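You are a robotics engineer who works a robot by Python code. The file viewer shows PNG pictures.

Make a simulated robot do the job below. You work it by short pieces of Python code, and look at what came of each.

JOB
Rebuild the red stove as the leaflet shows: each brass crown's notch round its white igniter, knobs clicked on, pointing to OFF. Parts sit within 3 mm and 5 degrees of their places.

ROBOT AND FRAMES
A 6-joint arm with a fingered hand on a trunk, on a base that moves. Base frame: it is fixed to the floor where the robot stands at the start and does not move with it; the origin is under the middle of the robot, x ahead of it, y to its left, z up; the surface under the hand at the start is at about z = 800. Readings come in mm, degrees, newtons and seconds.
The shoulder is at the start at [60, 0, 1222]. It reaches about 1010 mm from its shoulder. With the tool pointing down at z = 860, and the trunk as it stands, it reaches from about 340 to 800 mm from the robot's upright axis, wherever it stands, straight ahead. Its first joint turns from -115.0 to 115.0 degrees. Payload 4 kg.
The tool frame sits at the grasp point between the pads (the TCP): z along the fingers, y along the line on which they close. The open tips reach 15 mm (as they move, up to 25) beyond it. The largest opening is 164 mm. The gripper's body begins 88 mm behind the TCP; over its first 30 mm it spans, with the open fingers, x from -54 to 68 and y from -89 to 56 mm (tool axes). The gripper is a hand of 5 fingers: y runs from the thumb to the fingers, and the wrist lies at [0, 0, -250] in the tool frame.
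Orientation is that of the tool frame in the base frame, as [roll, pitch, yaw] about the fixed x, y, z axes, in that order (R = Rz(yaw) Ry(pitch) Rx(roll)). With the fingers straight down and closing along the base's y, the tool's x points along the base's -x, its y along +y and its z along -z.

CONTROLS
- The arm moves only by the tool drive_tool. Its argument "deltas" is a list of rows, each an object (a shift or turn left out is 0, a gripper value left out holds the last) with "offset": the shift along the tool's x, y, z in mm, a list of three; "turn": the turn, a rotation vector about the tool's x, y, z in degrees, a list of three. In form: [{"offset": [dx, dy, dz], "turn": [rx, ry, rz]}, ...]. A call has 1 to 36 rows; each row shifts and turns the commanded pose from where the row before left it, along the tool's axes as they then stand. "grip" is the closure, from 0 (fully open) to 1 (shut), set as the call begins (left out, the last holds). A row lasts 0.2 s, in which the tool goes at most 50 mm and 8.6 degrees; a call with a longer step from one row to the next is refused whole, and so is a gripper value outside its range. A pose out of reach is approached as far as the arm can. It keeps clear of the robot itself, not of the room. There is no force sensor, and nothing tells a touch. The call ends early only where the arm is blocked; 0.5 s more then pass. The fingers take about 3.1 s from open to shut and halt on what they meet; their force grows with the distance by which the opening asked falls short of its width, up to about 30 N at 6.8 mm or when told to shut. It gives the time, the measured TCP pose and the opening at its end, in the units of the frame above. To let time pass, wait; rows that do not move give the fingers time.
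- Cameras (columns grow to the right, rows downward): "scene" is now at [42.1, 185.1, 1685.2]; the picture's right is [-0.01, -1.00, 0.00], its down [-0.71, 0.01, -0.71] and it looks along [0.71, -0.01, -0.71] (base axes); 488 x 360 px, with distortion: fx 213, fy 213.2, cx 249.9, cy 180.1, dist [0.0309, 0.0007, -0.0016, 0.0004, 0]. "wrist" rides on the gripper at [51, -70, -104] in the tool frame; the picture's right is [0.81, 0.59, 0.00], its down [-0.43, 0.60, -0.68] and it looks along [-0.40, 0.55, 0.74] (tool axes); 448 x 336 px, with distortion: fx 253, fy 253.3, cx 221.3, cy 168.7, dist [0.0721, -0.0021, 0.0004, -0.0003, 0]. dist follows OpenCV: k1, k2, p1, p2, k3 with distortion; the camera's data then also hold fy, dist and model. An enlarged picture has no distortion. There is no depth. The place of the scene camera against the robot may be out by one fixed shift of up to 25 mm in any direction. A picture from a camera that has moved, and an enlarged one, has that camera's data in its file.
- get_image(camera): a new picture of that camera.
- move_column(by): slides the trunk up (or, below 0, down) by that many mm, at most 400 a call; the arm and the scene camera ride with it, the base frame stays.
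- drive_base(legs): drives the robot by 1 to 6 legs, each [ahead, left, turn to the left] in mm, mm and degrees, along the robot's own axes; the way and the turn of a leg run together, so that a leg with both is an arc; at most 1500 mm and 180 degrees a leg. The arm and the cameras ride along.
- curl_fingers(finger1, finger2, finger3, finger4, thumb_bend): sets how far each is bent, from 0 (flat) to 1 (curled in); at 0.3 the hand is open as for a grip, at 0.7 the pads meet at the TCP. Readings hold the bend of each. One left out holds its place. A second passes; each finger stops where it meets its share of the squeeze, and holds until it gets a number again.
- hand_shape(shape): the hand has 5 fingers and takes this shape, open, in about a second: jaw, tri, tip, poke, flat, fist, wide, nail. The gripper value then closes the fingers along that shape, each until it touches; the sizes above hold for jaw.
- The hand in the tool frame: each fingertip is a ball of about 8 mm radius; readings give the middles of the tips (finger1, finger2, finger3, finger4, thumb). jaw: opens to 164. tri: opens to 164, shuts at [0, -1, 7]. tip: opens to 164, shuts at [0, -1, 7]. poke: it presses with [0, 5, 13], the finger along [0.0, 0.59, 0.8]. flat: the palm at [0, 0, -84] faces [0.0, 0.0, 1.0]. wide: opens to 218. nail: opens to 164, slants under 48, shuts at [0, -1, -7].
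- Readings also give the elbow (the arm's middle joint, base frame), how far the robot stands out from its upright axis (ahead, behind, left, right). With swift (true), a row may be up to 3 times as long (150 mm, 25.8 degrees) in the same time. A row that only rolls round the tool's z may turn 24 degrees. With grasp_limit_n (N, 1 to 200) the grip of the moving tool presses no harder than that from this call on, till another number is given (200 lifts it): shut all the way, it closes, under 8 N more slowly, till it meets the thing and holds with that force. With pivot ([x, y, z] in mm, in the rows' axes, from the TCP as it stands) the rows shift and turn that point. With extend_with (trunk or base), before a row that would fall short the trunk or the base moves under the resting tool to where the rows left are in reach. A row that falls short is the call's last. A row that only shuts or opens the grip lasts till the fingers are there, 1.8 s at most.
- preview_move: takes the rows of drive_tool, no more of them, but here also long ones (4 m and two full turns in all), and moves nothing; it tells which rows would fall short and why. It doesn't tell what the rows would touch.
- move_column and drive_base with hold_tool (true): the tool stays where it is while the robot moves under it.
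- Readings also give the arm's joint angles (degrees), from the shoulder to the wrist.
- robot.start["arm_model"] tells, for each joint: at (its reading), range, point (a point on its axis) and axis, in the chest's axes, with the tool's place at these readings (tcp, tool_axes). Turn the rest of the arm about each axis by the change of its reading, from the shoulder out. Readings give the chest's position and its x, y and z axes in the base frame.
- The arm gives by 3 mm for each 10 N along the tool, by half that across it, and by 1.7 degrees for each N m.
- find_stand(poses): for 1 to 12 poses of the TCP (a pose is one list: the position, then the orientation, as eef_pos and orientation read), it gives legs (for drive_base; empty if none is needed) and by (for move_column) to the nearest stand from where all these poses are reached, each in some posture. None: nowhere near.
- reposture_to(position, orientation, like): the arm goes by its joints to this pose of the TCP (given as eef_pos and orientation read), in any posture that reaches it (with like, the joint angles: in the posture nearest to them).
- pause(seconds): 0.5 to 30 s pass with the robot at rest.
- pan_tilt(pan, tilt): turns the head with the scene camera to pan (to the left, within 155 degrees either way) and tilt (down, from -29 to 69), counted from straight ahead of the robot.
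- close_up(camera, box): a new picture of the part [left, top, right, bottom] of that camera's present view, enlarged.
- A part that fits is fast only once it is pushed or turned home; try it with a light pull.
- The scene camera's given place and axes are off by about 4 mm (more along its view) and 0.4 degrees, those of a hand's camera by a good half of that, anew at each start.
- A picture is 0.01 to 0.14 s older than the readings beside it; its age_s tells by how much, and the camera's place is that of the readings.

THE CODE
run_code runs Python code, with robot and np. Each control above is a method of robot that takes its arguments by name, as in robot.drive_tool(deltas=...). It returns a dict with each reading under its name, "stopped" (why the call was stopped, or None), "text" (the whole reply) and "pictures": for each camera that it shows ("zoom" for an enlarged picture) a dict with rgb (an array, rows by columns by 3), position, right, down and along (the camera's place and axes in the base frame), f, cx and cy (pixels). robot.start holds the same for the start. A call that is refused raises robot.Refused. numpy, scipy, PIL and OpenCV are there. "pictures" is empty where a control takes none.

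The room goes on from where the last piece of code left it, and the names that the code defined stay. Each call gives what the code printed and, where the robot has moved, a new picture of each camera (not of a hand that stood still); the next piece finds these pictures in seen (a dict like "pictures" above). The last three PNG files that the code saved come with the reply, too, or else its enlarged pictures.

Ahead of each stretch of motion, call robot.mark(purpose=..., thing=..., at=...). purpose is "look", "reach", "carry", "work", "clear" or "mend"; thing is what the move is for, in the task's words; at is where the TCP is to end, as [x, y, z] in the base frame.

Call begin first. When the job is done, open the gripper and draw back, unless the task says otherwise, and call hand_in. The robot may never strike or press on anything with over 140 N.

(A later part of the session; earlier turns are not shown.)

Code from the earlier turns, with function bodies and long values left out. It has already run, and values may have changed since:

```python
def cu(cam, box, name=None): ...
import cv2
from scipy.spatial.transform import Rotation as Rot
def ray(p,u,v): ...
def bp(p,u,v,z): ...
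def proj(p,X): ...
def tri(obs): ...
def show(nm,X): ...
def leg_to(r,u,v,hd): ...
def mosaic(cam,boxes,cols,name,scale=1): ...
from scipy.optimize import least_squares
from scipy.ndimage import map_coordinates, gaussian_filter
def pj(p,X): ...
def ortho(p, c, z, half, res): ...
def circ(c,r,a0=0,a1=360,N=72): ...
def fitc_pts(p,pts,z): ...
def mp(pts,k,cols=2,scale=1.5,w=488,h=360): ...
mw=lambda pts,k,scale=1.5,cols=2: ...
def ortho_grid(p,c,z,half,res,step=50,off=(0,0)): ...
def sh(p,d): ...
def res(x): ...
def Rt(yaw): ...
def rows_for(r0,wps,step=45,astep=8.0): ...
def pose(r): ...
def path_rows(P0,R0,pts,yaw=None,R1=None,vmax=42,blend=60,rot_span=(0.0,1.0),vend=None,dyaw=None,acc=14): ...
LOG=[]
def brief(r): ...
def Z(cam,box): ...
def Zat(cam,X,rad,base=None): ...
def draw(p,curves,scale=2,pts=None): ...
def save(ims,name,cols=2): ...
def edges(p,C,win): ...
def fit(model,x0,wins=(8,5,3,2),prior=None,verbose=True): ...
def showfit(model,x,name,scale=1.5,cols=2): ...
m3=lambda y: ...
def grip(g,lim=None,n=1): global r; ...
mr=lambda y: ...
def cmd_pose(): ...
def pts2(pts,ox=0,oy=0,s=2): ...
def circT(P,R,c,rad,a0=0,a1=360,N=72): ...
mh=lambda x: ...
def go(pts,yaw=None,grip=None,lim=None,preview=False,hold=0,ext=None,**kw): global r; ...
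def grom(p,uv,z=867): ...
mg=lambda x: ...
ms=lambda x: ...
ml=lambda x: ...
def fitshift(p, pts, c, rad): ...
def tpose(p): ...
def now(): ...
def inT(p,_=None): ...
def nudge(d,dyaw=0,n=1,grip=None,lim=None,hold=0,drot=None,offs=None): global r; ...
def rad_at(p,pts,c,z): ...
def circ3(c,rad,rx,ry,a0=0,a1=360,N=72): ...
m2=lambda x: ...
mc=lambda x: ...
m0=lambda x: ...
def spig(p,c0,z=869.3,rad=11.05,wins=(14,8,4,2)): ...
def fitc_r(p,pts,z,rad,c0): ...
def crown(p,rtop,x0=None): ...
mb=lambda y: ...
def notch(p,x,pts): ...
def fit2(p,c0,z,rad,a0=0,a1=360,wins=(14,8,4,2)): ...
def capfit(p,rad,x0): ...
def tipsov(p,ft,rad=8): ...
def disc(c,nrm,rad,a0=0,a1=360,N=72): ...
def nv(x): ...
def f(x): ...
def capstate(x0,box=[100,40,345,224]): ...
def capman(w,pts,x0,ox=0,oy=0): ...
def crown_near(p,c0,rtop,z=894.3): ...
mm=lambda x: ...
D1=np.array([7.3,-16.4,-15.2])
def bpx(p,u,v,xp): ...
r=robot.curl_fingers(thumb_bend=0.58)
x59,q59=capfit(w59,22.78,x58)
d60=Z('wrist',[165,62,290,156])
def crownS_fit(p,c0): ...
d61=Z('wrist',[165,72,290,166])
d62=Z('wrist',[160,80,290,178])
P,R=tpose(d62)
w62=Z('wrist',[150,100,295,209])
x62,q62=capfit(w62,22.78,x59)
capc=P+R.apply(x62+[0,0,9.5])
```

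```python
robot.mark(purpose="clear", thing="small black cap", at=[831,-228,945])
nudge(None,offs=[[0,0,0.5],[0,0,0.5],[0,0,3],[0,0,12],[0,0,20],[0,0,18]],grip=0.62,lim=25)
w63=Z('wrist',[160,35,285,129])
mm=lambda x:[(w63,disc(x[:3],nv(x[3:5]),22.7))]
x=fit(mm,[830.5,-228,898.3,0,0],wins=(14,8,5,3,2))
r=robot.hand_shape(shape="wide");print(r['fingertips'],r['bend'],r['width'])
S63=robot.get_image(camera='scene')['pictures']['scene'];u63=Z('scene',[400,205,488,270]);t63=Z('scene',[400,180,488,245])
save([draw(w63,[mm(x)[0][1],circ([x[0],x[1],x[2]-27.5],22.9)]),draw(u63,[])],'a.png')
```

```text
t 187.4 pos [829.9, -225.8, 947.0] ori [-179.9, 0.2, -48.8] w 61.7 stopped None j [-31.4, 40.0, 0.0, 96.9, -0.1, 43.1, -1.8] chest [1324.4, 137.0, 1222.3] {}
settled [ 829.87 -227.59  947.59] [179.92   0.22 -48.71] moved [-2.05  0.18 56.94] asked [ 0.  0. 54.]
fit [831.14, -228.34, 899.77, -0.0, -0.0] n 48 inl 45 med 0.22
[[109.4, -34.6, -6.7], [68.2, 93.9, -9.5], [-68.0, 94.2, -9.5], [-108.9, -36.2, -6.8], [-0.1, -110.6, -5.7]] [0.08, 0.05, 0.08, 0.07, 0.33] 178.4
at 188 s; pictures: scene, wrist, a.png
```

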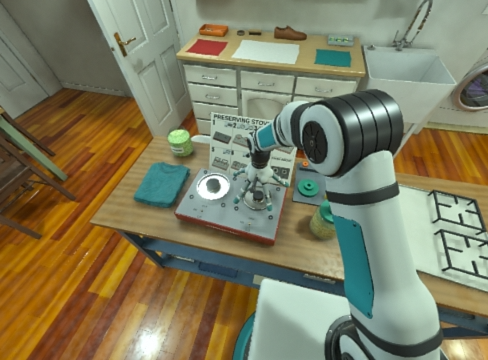

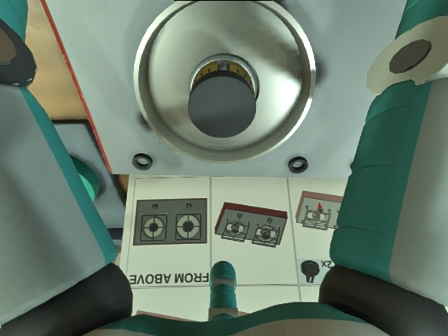

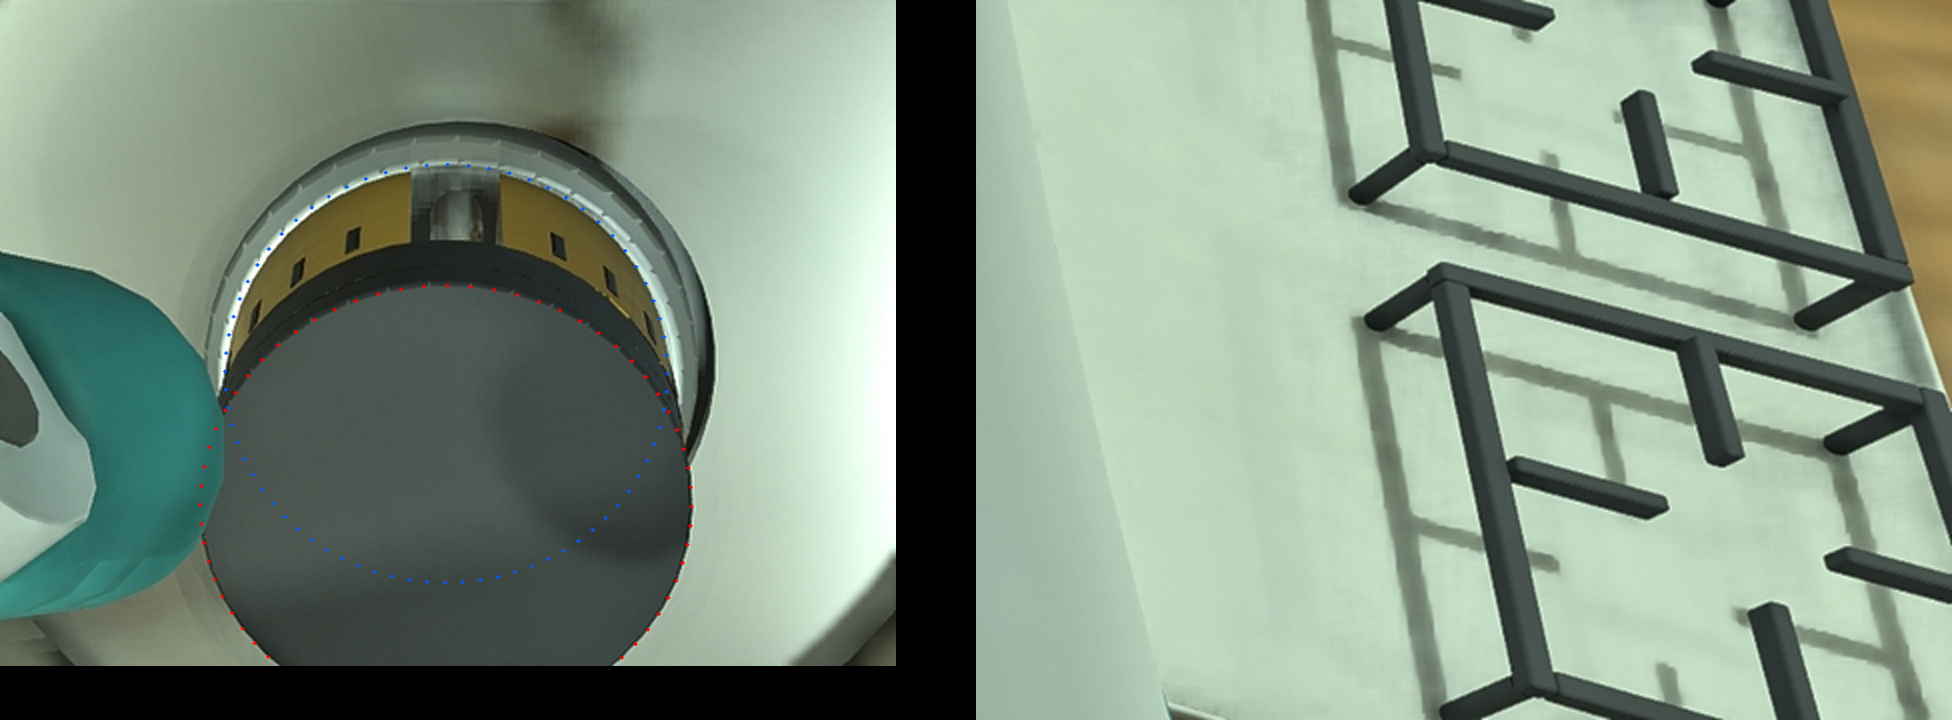

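```python
ps=robot.get_image(camera='scene')['pictures']['scene'];pw=robot.get_image(camera='wrist')['pictures']['wrist']
save([cv2.resize(ps['rgb'],None,fx=2,fy=2,interpolation=cv2.INTER_CUBIC)],'s.png')
save([cv2.resize(pw['rgb'],None,fx=2,fy=2,interpolation=cv2.INTER_CUBIC)],'w.png')
print(ps['position'],pj(sh(ps,D1),[[783,578,847],[579,578,847],[731,270,815],[683.6,344.3,815],[960,-219,880],[974,-429,880]]))
```

```text
[1323.7  -70.6 1673.4] [[468.65 253.5 ]
 [456.36 208.49]
 [373.92 219.36]
 [392.35 215.54]
 [250.32 222.05]
 [201.95 209.25]]
at 188 s; pictures: s.png, w.png
```

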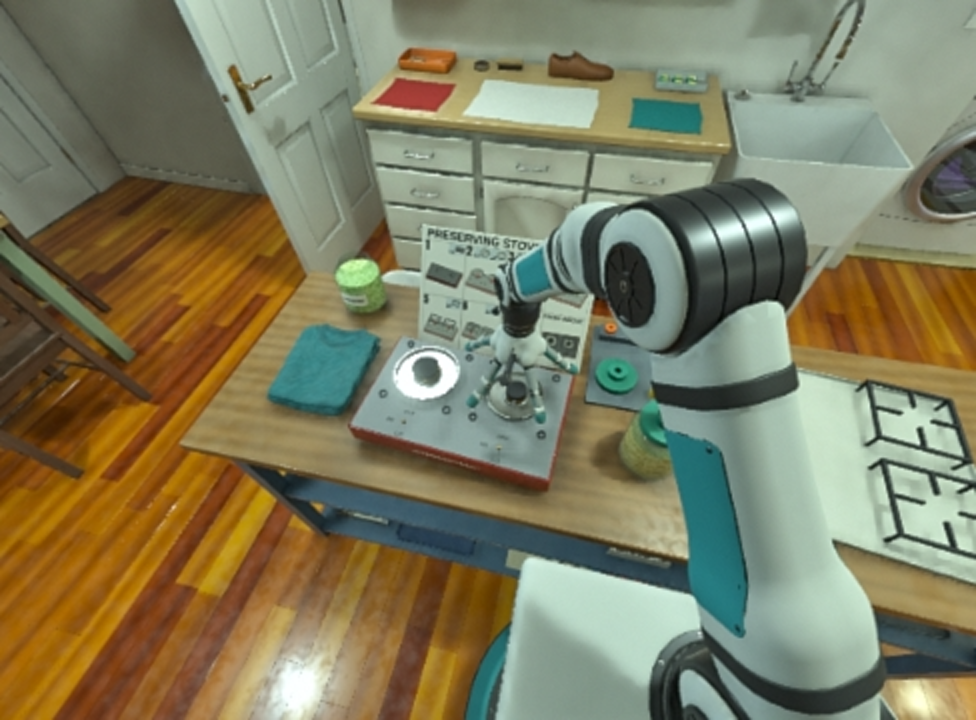

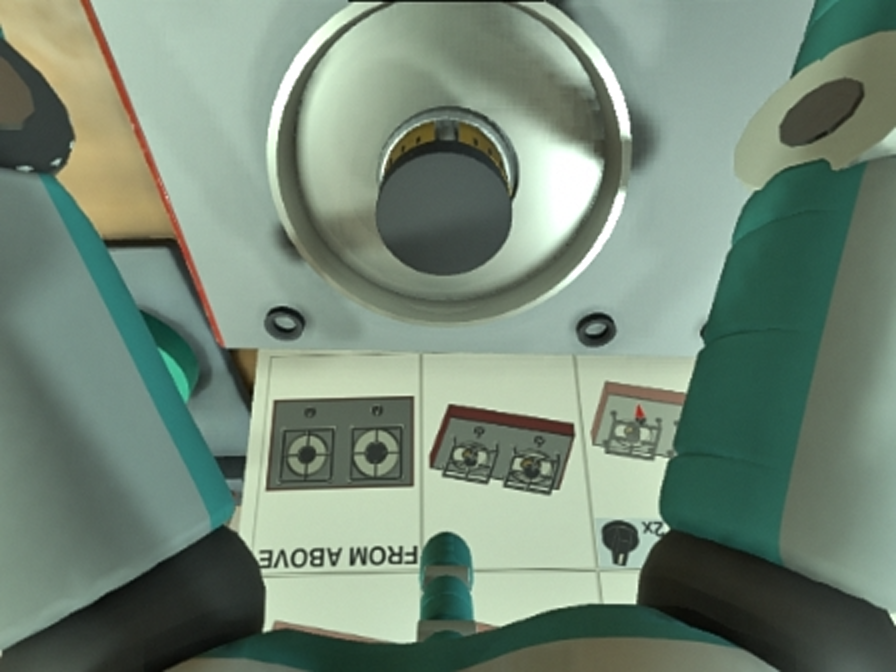

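```python
za=Z('wrist',[120,180,230,262]);zb=Z('wrist',[205,180,345,285])
zc=Z('scene',[408,180,488,290]);zd=Z('scene',[200,100,300,190])
save([np.rot90(za['rgb'],2),np.rot90(zb['rgb'],2),zc['rgb'],zd['rgb']],'a.png')
print([z['rgb'].shape for z in (za,zb,zc,zd)])
```

```text
[(333, 448, 3), (333, 448, 3), (360, 488, 3), (360, 488, 3)]
at 188 s; pictures: a.png
```

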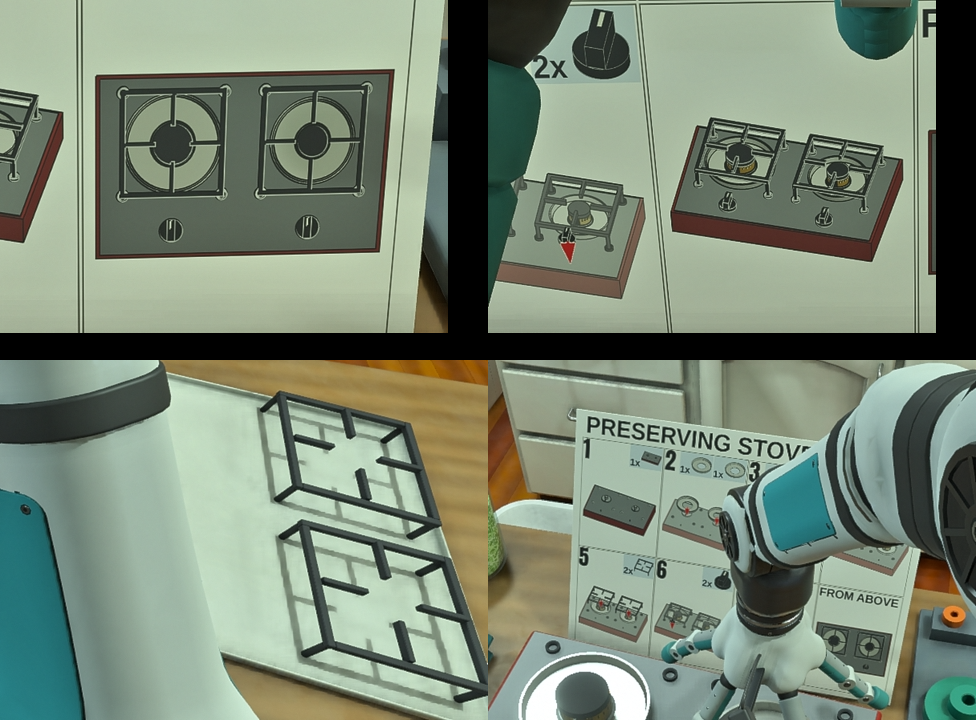

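```python
ze=Z('scene',[222,150,302,215])
save([cv2.resize(ze['rgb'],None,fx=2,fy=2,interpolation=cv2.INTER_CUBIC)],'a.png')
for i,l in enumerate(LOG):
    ft=np.array(l['fingertips']);print(i,l['clock'],np.round(l['eef_pos']),round(l['orientation'][2]),l['shape'],l['width'],np.round(np.hypot(ft[:,0],ft[:,1])).astype(int),np.round(ft[:,2]).astype(int),l['bend'],list(l['pictures'].keys()))
```

```text
0 26.5 [575. 396. 888.] -18 jaw 151.7 [84 84 84 84 83] [7 6 7 7 7] [0.33, 0.33, 0.33, 0.33, 0.33] []
1 28.0 [574. 393. 817.] -18 jaw 151.7 [84 84 84 84 83] [7 6 7 7 7] [0.33, 0.33, 0.33, 0.33, 0.33] []
2 29.6 [570. 392. 820.] -18 jaw 120.3 [68 67 67 68 70] [8 7 7 6 7] [0.41, 0.42, 0.42, 0.41, 0.41] []
3 35.2 [ 829. -194.  935.] 30 jaw 119.4 [68 67 67 68 70] [7 7 7 6 7] [0.41, 0.42, 0.42, 0.41, 0.41] []
4 36.5 [ 834. -230.  903.] 30 jaw 119.4 [68 67 67 68 70] [7 7 7 6 7] [0.41, 0.42, 0.42, 0.41, 0.41] []
5 37.4 [ 832. -229.  888.] 30 jaw 119.4 [68 67 67 68 70] [7 7 7 6 7] [0.41, 0.42, 0.42, 0.41, 0.41] []
6 38.8 [ 833. -230.  881.] 30 jaw 119.5 [68 66 67 68 70] [7 7 7 6 7] [0.41, 0.42, 0.42, 0.41, 0.41] []
7 40.4 [ 833. -227.  913.] 30 jaw 152.1 [84 85 85 85 84] [7 7 7 7 7] [0.33, 0.32, 0.33, 0.33, 0.33] []
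8 45.7 [801. 400. 895.] 18 jaw 158.4 [88 89 88 87 87] [7 8 7 6 6] [0.31, 0.31, 0.31, 0.31, 0.32] []
9 47.0 [802. 400. 820.] 18 jaw 158.4 [88 89 88 87 87] [7 8 7 6 6] [0.31, 0.31, 0.31, 0.31, 0.32] []
10 48.3 [803. 401. 820.] 18 jaw 142.7 [78 78 78 77 79] [7 7 8 8 8] [0.36, 0.36, 0.36, 0.36, 0.35] []
11 53.2 [ 813. -110. 1087.] 36 jaw 141.0 [77 77 77 76 77] [7 8 7 8 8] [0.36, 0.36, 0.37, 0.37, 0.35] []
12 57.0 [ 843. -395.  936.] 42 jaw 141.0 [77 77 77 76 77] [7 8 7 8 8] [0.36, 0.36, 0.37, 0.37, 0.35] []
13 58.7 [ 842. -437.  884.] 42 jaw 141.0 [77 77 77 76 77] [7 8 7 8 8] [0.36, 0.36, 0.37, 0.37, 0.35] []
14 59.5 [ 844. -436.  882.] 42 jaw 141.0 [77 77 77 76 77] [7 8 7 8 8] [0.36, 0.36, 0.37, 0.37, 0.35] []
15 62.2 [ 846. -437.  923.] 42 jaw 163.8 [91 90 91 89 90] [7 7 7 8 5] [0.3, 0.3, 0.3, 0.3, 0.3] []
16 68.2 [834. 267. 869.] -72 jaw 77.0 [46 47 46 46 47] [7 6 7 7 7] [0.51, 0.51, 0.51, 0.51, 0.51] []
17 69.4 [828. 267. 821.] -72 jaw 77.0 [46 47 46 46 47] [7 6 7 7 7] [0.51, 0.51, 0.51, 0.51, 0.51] []
18 70.9 [828. 267. 820.] -72 jaw 57.6 [35 33 35 35 37] [6 6 6 6 6] [0.57, 0.58, 0.57, 0.56, 0.55] []
19 77.4 [ 849. -438.  918.] -50 jaw 56.6 [35 33 34 37 37] [6 6 6 5 6] [0.57, 0.58, 0.58, 0.56, 0.56] []
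20 78.5 [ 841. -438.  905.] -49 jaw 57.1 [35 34 34 36 37] [6 6 6 7 6] [0.57, 0.58, 0.58, 0.56, 0.55] []
21 79.7 [ 843. -438.  895.] -50 jaw 57.4 [35 33 34 36 37] [6 6 6 6 6] [0.57, 0.58, 0.58, 0.57, 0.55] []
22 80.5 [ 843. -438.  889.] -50 jaw 57.9 [35 32 34 36 37] [6 6 6 6 6] [0.57, 0.58, 0.58, 0.56, 0.55] []
23 82.2 [ 844. -438.  932.] -50 jaw 77.9 [47 46 45 47 46] [5 6 6 6 6] [0.51, 0.52, 0.51, 0.51, 0.51] []
24 88.2 [552. 257. 867.] 148 jaw 62.7 [39 39 39 40 40] [6 6 8 6 7] [0.55, 0.55, 0.55, 0.55, 0.55] []
25 89.5 [553. 261. 822.] 148 jaw 62.7 [39 39 39 40 40] [6 6 8 6 7] [0.55, 0.55, 0.55, 0.55, 0.55] []
26 91.0 [552. 261. 822.] 148 jaw 44.4 [27 27 28 30 30] [6 6 7 6 6] [0.61, 0.61, 0.6, 0.59, 0.59] []
27 97.0 [ 829. -232.  915.] -50 jaw 43.0 [27 26 28 30 29] [6 5 6 6 6] [0.61, 0.61, 0.6, 0.59, 0.59] []
28 97.9 [ 831. -227.  904.] -49 jaw 43.0 [27 26 28 30 29] [6 5 6 6 6] [0.61, 0.61, 0.6, 0.59, 0.59] []
29 98.8 [ 832. -229.  904.] -49 jaw 43.0 [26 26 28 30 29] [6 5 6 6 6] [0.61, 0.61, 0.6, 0.59, 0.59] []
30 100.1 [ 834. -229.  891.] -49 jaw 43.2 [27 26 29 29 29] [6 6 7 5 6] [0.61, 0.61, 0.6, 0.59, 0.59] []
31 103.1 [ 834. -229.  925.] -49 jaw 76.8 [46 47 46 45 48] [6 7 7 7 7] [0.51, 0.51, 0.51, 0.51, 0.51] []
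32 108.0 [639. 261. 828.] -49 jaw 76.9 [46 47 46 45 48] [6 7 7 7 7] [0.51, 0.51, 0.51, 0.51, 0.51] []
33 108.9 [639. 261. 820.] -49 jaw 76.9 [46 46 46 46 48] [6 8 7 6 7] [0.51, 0.51, 0.52, 0.51, 0.51] []
34 110.2 [639. 260. 820.] -49 jaw 60.8 [37 41 34 37 41] [6 8 7 8 7] [0.56, 0.54, 0.57, 0.56, 0.54] []
35 112.4 [639. 260. 850.] -49 jaw 55.2 [34 28 27 31 33] [6 5 5 5 5] [0.58, 0.61, 0.61, 0.59, 0.56] []
36 118.1 [638. 260. 827.] -49 jaw 55.2 [34 28 27 32 33] [5 5 5 5 4] [0.58, 0.61, 0.61, 0.59, 0.56] []
37 119.7 [643. 262. 821.] -49 jaw 73.6 [45 45 45 46 45] [8 6 5 8 7] [0.52, 0.52, 0.52, 0.52, 0.52] []
38 121.7 [643. 261. 821.] -49 jaw 54.8 [35 35 35 36 34] [6 6 6 5 6] [0.57, 0.57, 0.56, 0.57, 0.57] []
39 123.0 [642. 263. 847.] -49 jaw 54.8 [35 35 35 36 36] [6 6 6 5 6] [0.57, 0.57, 0.56, 0.57, 0.57] []
40 129.1 [ 843. -436.  924.] -49 jaw 22.0 [17 21 19 17 19] [6 7 7 8 6] [0.66, 0.64, 0.64, 0.65, 0.64] []
41 131.2 [ 813. -431.  955.] -49 jaw 105.2 [61 61 61 61 61] [5 6 5 6 7] [0.44, 0.44, 0.44, 0.44, 0.44] []
42 134.3 [ 806. -430.  927.] -12 tip 74.6 [117  44  44 118  46] [-10   8   6  -9   6] [0.01, 0.52, 0.53, 0.0, 0.51] []
43 137.2 [ 794. -428.  895.] -30 fingers 99.8 [119  47  90 119  47] [-11   7   2 -12   6] [0.0, 0.51, 0.31, 0.0, 0.51] []
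44 140.5 [ 835. -430.  930.] -31 fingers 99.6 [119  47 103 119  27] [-11  10  -4 -12   6] [0.0, 0.51, 0.2, 0.0, 0.6] []
45 141.9 [ 836. -427.  914.] -32 fingers 99.6 [119  47 103 119  27] [-11  10  -4 -12   6] [0.0, 0.51, 0.2, 0.0, 0.6] []
46 143.4 [ 838. -425.  908.] -32 fingers 99.6 [119  47 103 119  27] [-11  10  -4 -12   6] [0.0, 0.51, 0.2, 0.0, 0.6] []
47 151.3 [668. 447. 925.] 0 fingers 99.6 [119  60 117 119  42] [-11   7 -11 -12   6] [0.0, 0.45, 0.02, 0.0, 0.52] []
48 155.1 [666. 444. 879.] 0 nail 45.2 [119  29  29 117  31] [-11  -8  -8 -10  -8] [0.0, 0.65, 0.65, 0.0, 0.53] []
49 156.9 [655. 429. 815.] -10 nail 42.6 [117  30  30 117  30] [ -9  -7  -8 -10  -8] [0.0, 0.64, 0.64, 0.0, 0.53] []
50 158.8 [614. 372. 810.] -10 nail 42.3 [117  30  30 117  30] [ -9  -7  -8 -10  -6] [0.0, 0.64, 0.64, 0.0, 0.53] []
51 160.3 [642. 418. 870.] -25 nail 42.4 [117  30  30 117  30] [ -9  -7  -8 -10  -6] [0.0, 0.64, 0.64, 0.0, 0.53] []
52 166.2 [643. 418. 821.] -25 fingers 77.1 [53 49 49 52 92] [8 6 7 6 6] [0.48, 0.5, 0.5, 0.48, 0.31] []
53 169.5 [633. 408. 837.] -25 nail 50.7 [119  34  34 111  34] [-11  -5  -5  -5  -5] [0.0, 0.61, 0.61, 0.11, 0.52] []
54 171.1 [634. 409. 807.] -25 nail 50.7 [119  34  34 111  34] [-11  -5  -5  -5  -5] [0.0, 0.61, 0.61, 0.11, 0.52] []
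55 172.0 [632. 408. 806.] -25 nail 51.3 [119  33  34 111  33] [-11  -6  -6  -5  -6] [0.0, 0.61, 0.61, 0.11, 0.51] []
56 173.5 [634. 411. 805.] -25 nail 45.6 [112  29  28 111  30] [-6 -8 -8 -5 -8] [0.11, 0.65, 0.65, 0.11, 0.53] []
57 174.8 [629. 397. 832.] -25 nail 44.8 [103  27  28 109  30] [ 1 -8 -8 -2 -8] [0.19, 0.65, 0.65, 0.14, 0.53] []
58 176.8 [643. 280. 881.] -33 nail 44.5 [103  27  28 109  30] [ 1 -8 -8 -2 -8] [0.19, 0.65, 0.65, 0.14, 0.53] []
59 182.0 [ 830. -231.  905.] -49 nail 44.5 [103  27  28 109  30] [ 1 -8 -8 -2 -8] [0.19, 0.65, 0.65, 0.14, 0.53] []
60 183.0 [ 830. -228.  897.] -49 nail 44.5 [103  27  28 109  30] [ 1 -8 -8 -2 -8] [0.19, 0.65, 0.65, 0.14, 0.53] []
61 184.5 [ 833. -227.  891.] -49 nail 44.4 [103  27  28 109  30] [ 1 -8 -8 -2 -8] [0.19, 0.65, 0.65, 0.14, 0.53] []
62 187.4 [ 830. -226.  947.] -49 nail 61.7 [111  39  39 114  39] [-5  1  0 -7  2] [0.1, 0.56, 0.56, 0.08, 0.49] []
at 188 s; pictures: a.png
```

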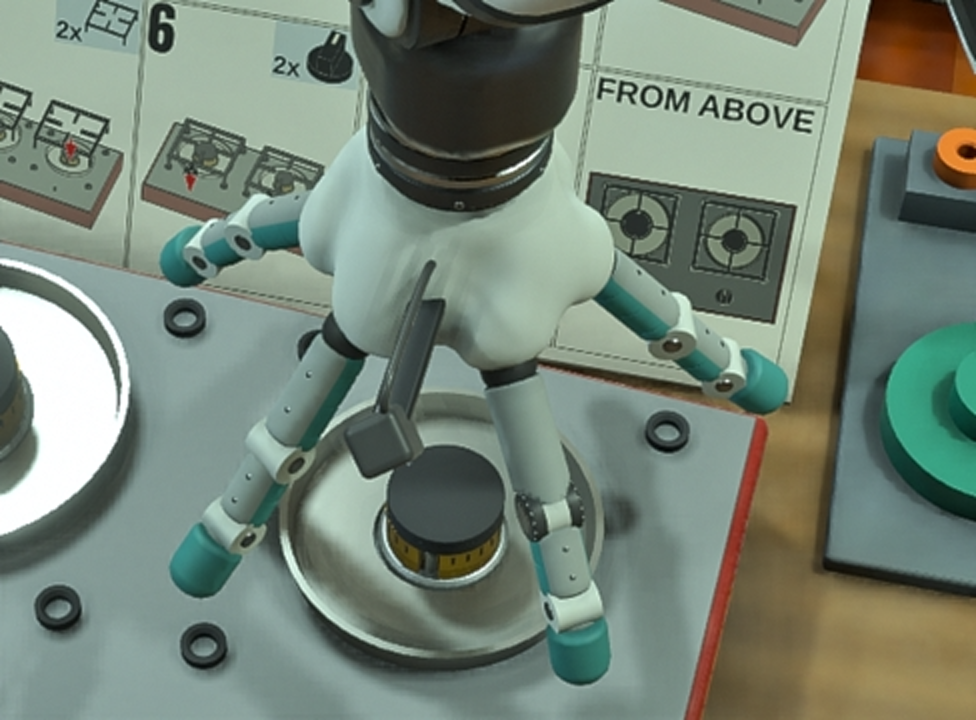

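```python
robot.mark(purpose='reach',thing='first grate',at=[815.5,579,849])
r=robot.hand_shape(shape='tri');LOG.append(r)
path=[[832,-200,1090],[825,190,1095],[815.5,560,960],[815.5,579,898]]
go(path,yaw=-88.5,preview=True,blend=130)
go(path,yaw=-88.5,grip=0.28,blend=130)
print(r['fingertips'])
```

```text
25 every row is in reach
fingertips at the last pose, as now bent (base frame): [[855.0, 470.0, 906.0], [744.0, 523.0, 892.0], [741.0, 630.0, 892.0], [848.0, 689.0, 906.0], [906.0, 581.0, 892.0]]
t 195.5 pos [816.5, 581.1, 897.2] ori [180.0, -0.1, -88.5] w 117.5 stopped None j [53.0, 54.7, 0.0, 77.9, 0.3, 47.3, -46.6] chest [1324.5, 140.6, 1222.4] {}
err [ 1.   2.1 -0.8] rows 25
[[111.6, -36.2, -8.6], [39.2, 54.0, 7.6], [-38.9, 53.8, 7.7], [-112.5, -36.1, -11.4], [0.3, -66.8, 6.2]]
at 196 s; pictures: scene, wrist
```

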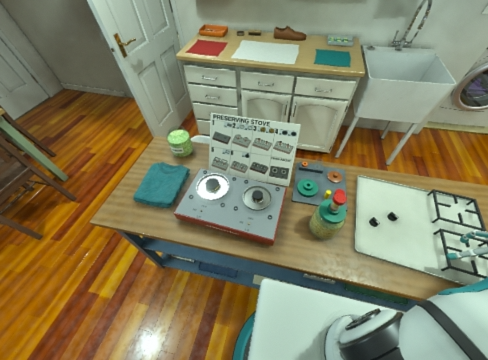

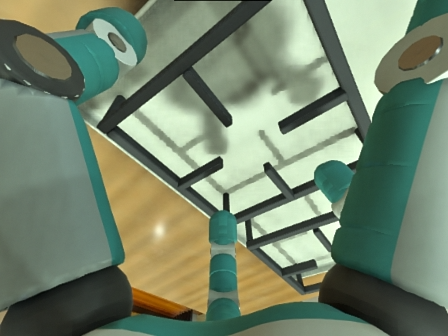

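```python
w63=seen['wrist'];s63=seen['scene']
k63a=Z('wrist',[84,0,384,225]);k63b=Z('wrist',[150,90,350,240])
sK=Z('scene',[360,195,408,231]);sS1=Z('scene',[185,190,245,235]);sS2=Z('scene',[225,198,285,243]);sG=Z('scene',[420,210,488,280])
save([sK['rgb'],sG['rgb'],sS1['rgb'],sS2['rgb']],'a.png')
def rz(a):return Rot.from_euler('z',a,degrees=True)
def grate_wire(c,yaw,ztop,H=76,Hy=None,b=3.5,h=7,rp=24,leg=45,R=None):
    Hy=H if Hy is None else Hy
    L=[]
    def seg(a,b_,n=14):return np.linspace(a,b_,n)
    for k in range(4):
        Rk=rz(90*k);A,B=(H,Hy) if k%2==0 else (Hy,H)
        for s in [seg([A+b,-B-b,0],[A+b,B+b,0],30),seg([A-b,-B+b,0],[A-b,B-b,0],30),seg([rp,b,0],[A-b,b,0]),seg([rp,-b,0],[A-b,-b,0]),seg([rp,-b,0],[rp,b,0],3),seg([A,B,0],[A,B,-leg],10)]:
            L.append(Rk.apply(s))
    RR=rz(yaw) if R is None else R
    return [RR.apply(s)+[c[0],c[1],ztop] for s in L]
W=np.vstack(grate_wire([783,578],1.5,847))
save([draw(k63a,[W])],'b.png')
```

```text
at 196 s; pictures: a.png, b.png
```

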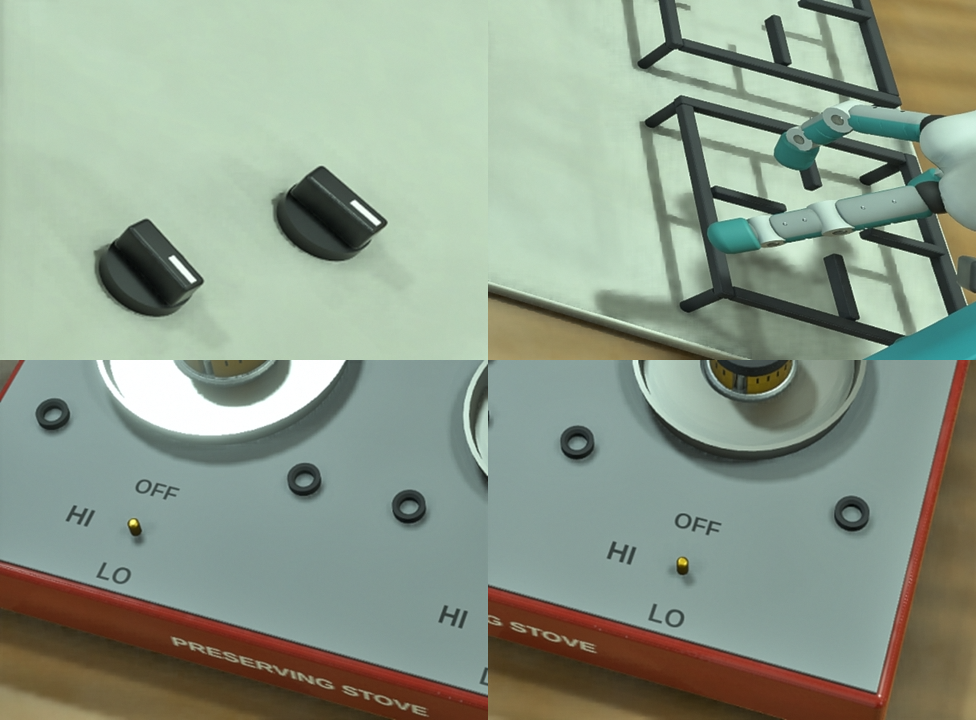

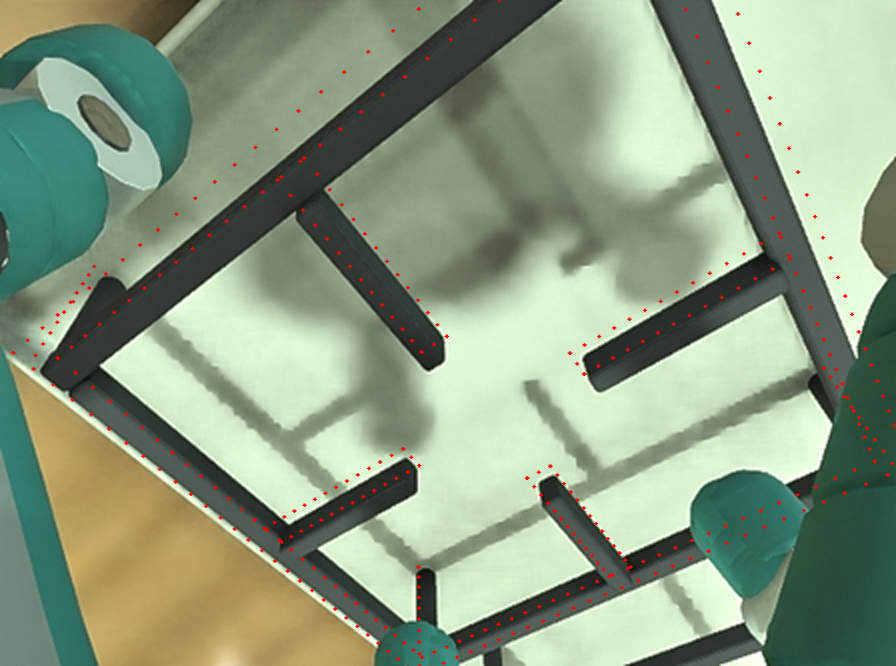

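```python
from scipy.spatial import ConvexHull
def box(x0,x1,y0,y1,z0,z1):return np.array([[x,y,z] for x in(x0,x1) for y in(y0,y1) for z in(z0,z1)],float)
def cyl(x,y,rr,z0,z1,n=16):
    a=np.arange(n)*2*np.pi/n;return np.array([[x+rr*np.cos(q),y+rr*np.sin(q),z] for q in a for z in(z0,z1)])
def grate_solids(Hx=74,Hy=74,b=3,h=6,rp=24,pb=3,pz0=-6,pz1=0,leg=45,lr=3.5):
    S=[]
    for k in range(4):
        Rk=rz(90*k);A,B=(Hx,Hy) if k%2==0 else (Hy,Hx)
        for s in [box(A-b,A+b,-B,0,-h,0),box(A-b,A+b,0,B,-h,0),box(rp,A,-pb,pb,pz0,pz1),cyl(A,B,lr,-leg,-1)]:S.append(Rk.apply(s))
    return S
def silfit(model,x0,pics,wins=(10,6,3,2),prior=None,step=5,pol=1,thr=12,dark=110,verbose=True,masks=None):
    """model(x,i)-> list of convex vertex sets in the frame of pics[i]; dark solids on lighter ground"""
    x=np.array(x0,float)
    for win in wins:
        OB=[]
        for i,p in enumerate(pics):
            S=model(x,i);g=gaussian_filter(p['rgb'].astype(float),(0.7,0.7,0));H,W=g.shape[:2]
            U=[pj(p,s) for s in S];dep=[((s-p['position'])@np.array(p['along'])).min() for s in S]
            hs=[ConvexHull(u).vertices for u in U]
            for j,(u,hv) in enumerate(zip(U,hs)):
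                if dep[j]<15: continue
                cen=u.mean(0)
                for a,b_ in zip(hv,np.roll(hv,-1)):
                    Ln=np.linalg.norm(u[b_]-u[a]);m=min(int(Ln/step+.7),150)
                    if m<1:continue
                    f=(np.arange(m)+.5)/m;q=pj(p,S[j][a]*(1-f[:,None])+S[j][b_]*f[:,None])
                    T=(u[b_]-u[a])/Ln;N=np.array([T[1],-T[0]]);N*=np.sign(N@(u[a]-cen))
                    ok=(q[:,0]>3)&(q[:,0]<W-4)&(q[:,1]>3)&(q[:,1]<H-4)
                    for k2,(u2,h2) in enumerate(zip(U,hs)):
                        if k2==j or dep[k2]<15:continue
                        poly=u2[h2].astype(np.float32)
                        for ii in np.where(ok)[0]:
                            if cv2.pointPolygonTest(poly,(float(q[ii,0]+N[0]),float(q[ii,1]+N[1])),True)>-1.5:ok[ii]=False
                    s=np.arange(-win-2,win+2.01,.25)
                    for ii in np.where(ok)[0]:
                        if masks is not None and masks[i] is not None and masks[i][int(q[ii,1]),int(q[ii,0])]:continue
                        Q=q[ii]+s[:,None]*N;V=np.stack([map_coordinates(g[...,c],[Q[:,1],Q[:,0]],order=1,mode='nearest') for c in range(3)],1)
                        I=V.mean(1);G=pol*(I[12:]-I[:-12]);s2=s[6:-6];ins=V[:-12]
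                        if dark: G=G*((ins.max(1)<dark)&(ins.max(1)-ins.min(1)<26))
                        k=(G*np.exp(-.5*(s2/(1.3*win))**2)).argmax()
                        if G[k]>thr and 0<k<len(s2)-1:
                            G0=pol*(I[12:]-I[:-12]);lo,hi=max(k-5,0),min(k+6,len(s2));w=np.clip(G0[lo:hi]-0.6*G0[k],0,None)
                            OB.append((i,j,a,b_,f[ii],q[ii]+(w@s2[lo:hi]/w.sum())*N,N))
        idx=np.array([o[:4] for o in OB]);F=np.array([o[4] for o in OB]);E=np.array([o[5] for o in OB]);NN=np.array([o[6] for o in OB])
        def fun(y):
            out=np.zeros(len(F))
            for i,p in enumerate(pics):
                S=model(y,i);m=np.where(idx[:,0]==i)[0]
                if len(m)==0:continue
                off=np.r_[0,np.cumsum([len(s) for s in S])];V=np.vstack(S)
                X=V[off[idx[m,1]]+idx[m,2]]*(1-F[m,None])+V[off[idx[m,1]]+idx[m,3]]*F[m,None]
                out[m]=((pj(p,X)-E[m])*NN[m]).sum(1)
            return out if prior is None else np.r_[out,np.atleast_1d(prior(y))]
        sol=least_squares(fun,x,loss='cauchy',f_scale=max(.5,win/4));x=sol.x
    if verbose:print('silfit',np.round(x,2).tolist(),'n',len(sol.fun),'inl',int((abs(sol.fun)<.8).sum()),'med',round(float(np.median(abs(sol.fun))),2))
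    return x
def drawsol(p,S,scale=2,col=(255,0,0),im=None):
    if im is None: im=cv2.resize(p['rgb'],None,fx=scale,fy=scale,interpolation=cv2.INTER_CUBIC)
    for s in S:
        if ((s-p['position'])@np.array(p['along'])).min()<15:continue
        u=pj(p,s);hv=ConvexHull(u).vertices
        pts=np.vstack([pj(p,np.linspace(s[a],s[b],6)) for a,b in zip(hv,np.roll(hv,-1))])
        if abs(pts).max()<1e4:cv2.polylines(im,[(((pts+.5)*scale-.5)*16).astype(np.int32)],True,col,1,cv2.LINE_AA,4)
    return im
def mG(x,i):
    return [rz(x[3]).apply(s)+x[:3] for s in grate_solids(Hx=x[4],Hy=x[5],b=x[6],h=x[7],rp=x[8],pb=x[9],pz0=x[10],pz1=x[11],leg=x[2]-802,lr=x[12])]
x0=np.array([782,576,845,1.5,74,74,3,6,24,3,-6,0,3.5])
xg=silfit(mG,x0,[k63a],wins=(12,8,5,3,2),prior=lambda y:(y-x0)*0.05)
save([drawsol(k63a,mG(xg,0))],'b.png');save([drawsol(w63,mG(xg,0))],'c.png')
```

```text
silfit [777.04, 579.6, 845.17, 1.84, 75.12, 75.13, 3.85, 7.26, 26.49, 2.71, -4.47, 4.96, 3.88] n 500 inl 492 med 0.09
at 196 s; pictures: b.png, c.png
```

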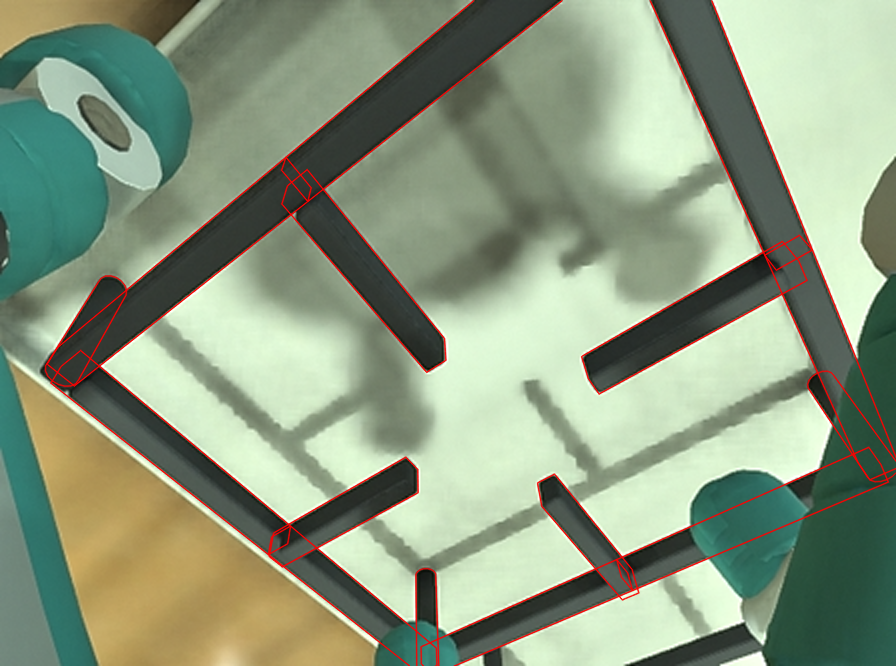

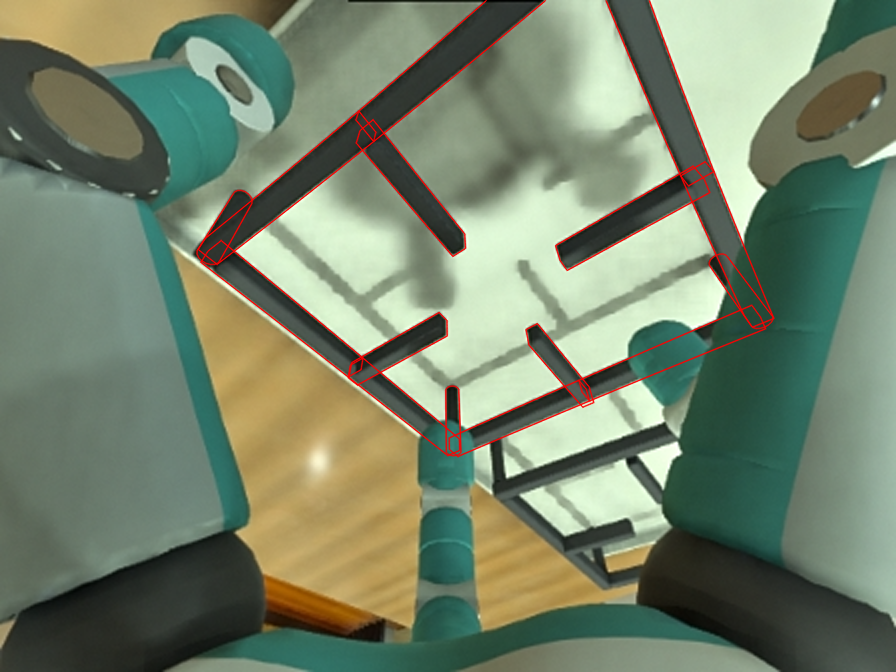

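```python
GP=dict(Hx=xg[4],Hy=xg[5],b=xg[6],h=xg[7],rp=xg[8],pb=xg[9],pz0=xg[10],pz1=xg[11],leg=xg[2]-802,lr=xg[12])
GS=grate_solids(**GP)
P0,R0=tpose(w63);print(P0,R0.as_euler('xyz',degrees=True))
tg=np.array([xg[0],xg[1],849])+rz(xg[3]).apply([32.9,0,0]);d=tg-P0;print(tg,d)
robot.mark(purpose='reach',thing='first grate',at=tg.tolist())
nudge(None,offs=[d*[.4,.4,.15],d*[.45,.45,.35],d*[.15,.15,.33],d*[0,0,.17]],dyaw=xg[3]-90-R0.as_euler('xyz',degrees=True)[2])
def fitG(pics,x0,wins=(10,6,3,2),masks=None):
    def m(x,i):
        R=rz(x[3])*Rot.from_euler('xy',x[4:6],degrees=True);return [R.apply(s)+x[:3] for s in GS]
    x=silfit(m,x0,pics,wins=wins,masks=masks);return x,m(x,0)
w64=robot.get_image(camera='wrist')['pictures']['wrist']
x,S=fitG([w64],[*xg[:4],0,0],wins=(6,4,2));P,R=tpose(w64);print('in tool',R.inv().apply(x[:3]-P))
save([drawsol(w64,S)],'b.png');save([Z('scene',[420,210,488,280])['rgb']],'a.png')
```

```text
[815.4  579.59 896.42] [179.75  -0.1  -88.52]
[809.93 580.66 849.  ] [ -5.47   1.06 -47.42]
t 196.9 pos [811.8, 579.4, 850.8] ori [-180.0, -0.3, -88.1] w 117.5 stopped None j [52.6, 60.3, 0.0, 75.1, 0.2, 44.8, -46.7] chest [1324.5, 140.7, 1222.4] {}
settled [812.01 578.43 851.47] [179.91  -0.26 -88.04] moved [ -3.4   -1.17 -44.94] asked [ -5.47   1.06 -47.42]
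silfit [777.99, 580.56, 845.68, 1.78, -0.07, -0.06] n 344 inl 334 med 0.12
in tool [-3.32 33.91  5.82]
at 197 s; pictures: scene, wrist, b.png, a.png
```

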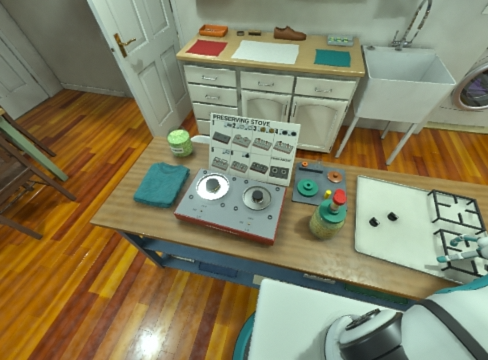

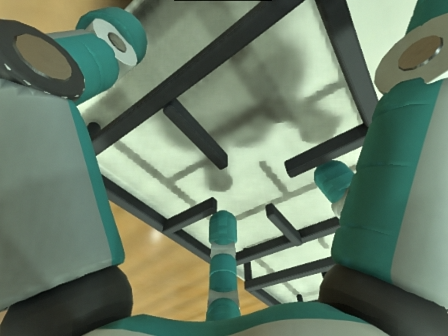

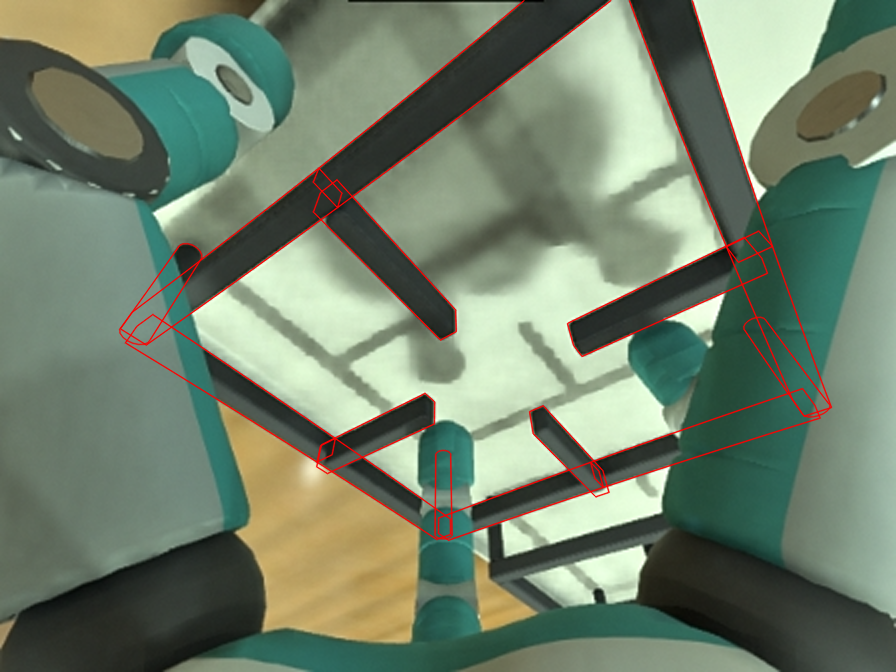

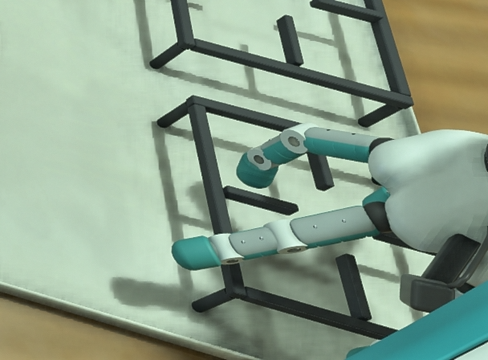

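```python
k64=Z('wrist',[180,130,380,280])
save([tipsov(k64,r['fingertips'],rad=10)],'b.png');print(r['fingertips'])
```

```text
[[111.6, -36.2, -8.6], [39.2, 54.0, 7.6], [-38.9, 53.8, 7.7], [-112.5, -36.1, -11.4], [0.3, -66.8, 6.2]]
at 197 s; pictures: b.png
```

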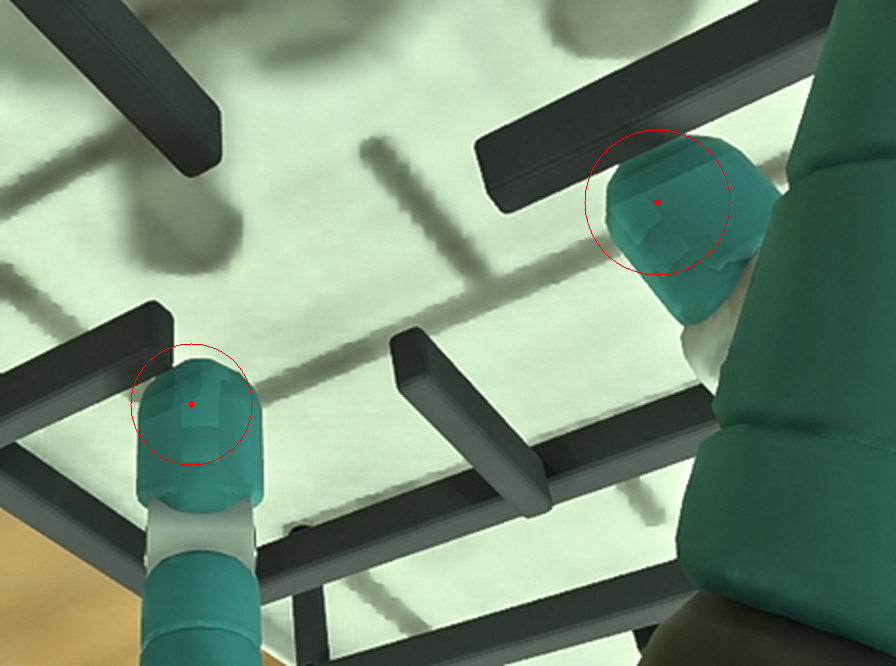

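```python
d=R.apply([-4.2,0.6,2.3])
nudge(d,n=1)
w65=robot.get_image(camera='wrist')['pictures']['wrist']
x,S=fitG([w65],[*x[:4],0,0],wins=(6,4,2));P,R=tpose(w65);gt=R.inv().apply(x[:3]-P);print('in tool',gt)
if abs(gt[0]-1)<2.2 and gt[2]<5:
    grip(1.0,22)
    w66=robot.get_image(camera='wrist')['pictures']['wrist']
    x,S=fitG([w66],[*x[:4],0,0],wins=(6,4,2));P,R=tpose(w66);gt=R.inv().apply(x[:3]-P);print('in tool',gt)
    save([drawsol(w66,S)],'b.png');save([Z('wrist',[180,110,380,260])['rgb'],Z('scene',[420,210,488,280])['rgb']],'a.png')
```

```text
t 197.5 pos [810.5, 583.7, 848.4] ori [-179.9, -0.3, -88.1] w 117.5 stopped None j [52.8, 61.1, 0.0, 73.9, 0.3, 45.2, -46.9] chest [1324.4, 140.8, 1222.4] {}
settled [810.87 583.02 848.18] [179.96  -0.29 -88.01] moved [-1.13  4.6  -3.29] asked [-0.75  4.17 -2.32]
silfit [778.32, 581.24, 845.5, 1.8, -0.05, -0.07] n 337 inl 329 med 0.12
in tool [ 0.63 32.59  2.7 ]
t 199.4 pos [811.1, 585.1, 848.9] ori [-179.9, -0.3, -88.1] w 85.9 stopped None j [52.8, 61.1, 0.0, 73.9, 0.2, 45.2, -46.9] chest [1324.5, 140.8, 1222.4] {}
[[111.6, -36.2, -8.6], [27.9, 39.3, 6.0], [-27.1, 40.1, 5.4], [-109.5, -34.3, -8.2], [-0.2, -53.0, 5.7]]
silfit [778.91, 581.26, 845.25, 1.8, -0.09, -0.11] n 316 inl 304 med 0.12
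in tool [ 0.82 32.58  2.93]
at 199 s; pictures: scene, wrist, b.png, a.png
```

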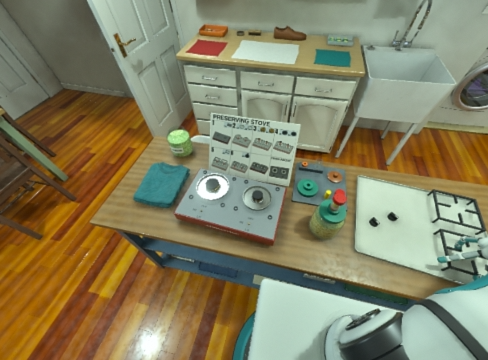

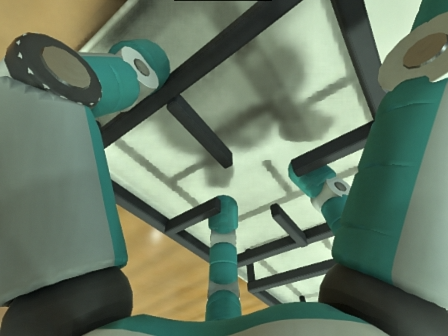

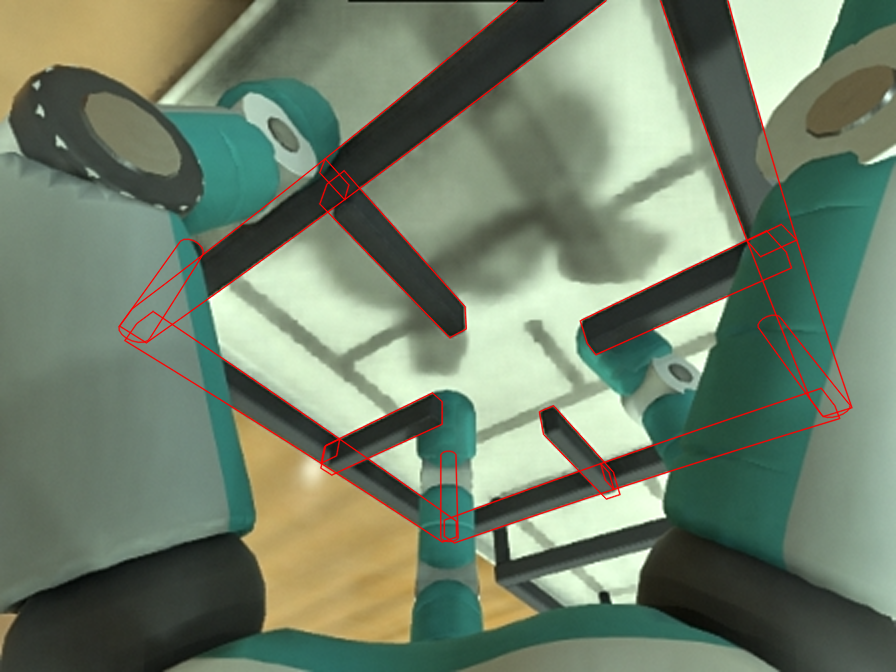

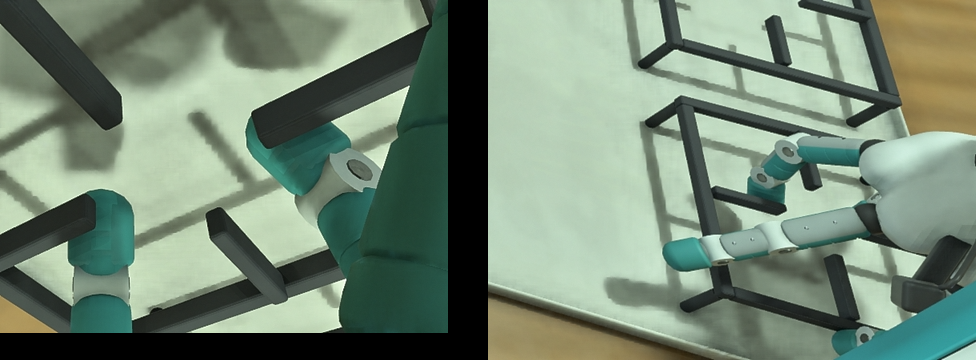

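```python
def gtool(p,xt,wins=(8,5,3,2)):
    q=inT(p)
    def m(x,i):
        R=Rot.from_euler('x',180,degrees=True)*rz(x[3])*Rot.from_euler('xy',x[4:6],degrees=True);return [R.apply(s)+x[:3] for s in GS]
    x=silfit(m,xt,[q],wins=wins);return x,drawsol(q,m(x,0))
xt66,im=gtool(w66,[*gt,0,0,0])
robot.mark(purpose='carry',thing='first grate',at=[875,-436,913])
nudge(None,offs=[[0,0,4],[0,0,9],[0,0,14],[0,0,13]])
print(r['fingertips'])
w67=robot.get_image(camera='wrist')['pictures']['wrist']
xt67,im=gtool(w67,xt66);save([im],'b.png')
```

```text
silfit [0.83, 32.59, 2.92, -0.17, 0.13, 0.18] n 315 inl 304 med 0.12
t 200.7 pos [811.1, 584.9, 887.5] ori [-179.7, -0.3, -88.1] w 84.5 stopped None j [52.8, 56.9, 0.0, 75.4, 0.0, 47.9, -46.8] chest [1324.2, 140.9, 1222.3] {}
settled [811.   584.64 886.45] [-179.87   -0.21  -88.05] moved [-0.44  1.42 38.28] asked [ 0.  0. 40.]
[[91.3, -29.6, 4.2], [26.6, 39.5, 5.7], [-27.6, 39.4, 5.9], [-90.5, -29.0, 4.8], [0.1, -51.8, 6.2]]
silfit [0.91, 32.91, 2.8, -0.17, 0.04, 0.23] n 279 inl 260 med 0.11
at 201 s; pictures: scene, wrist, b.png
```

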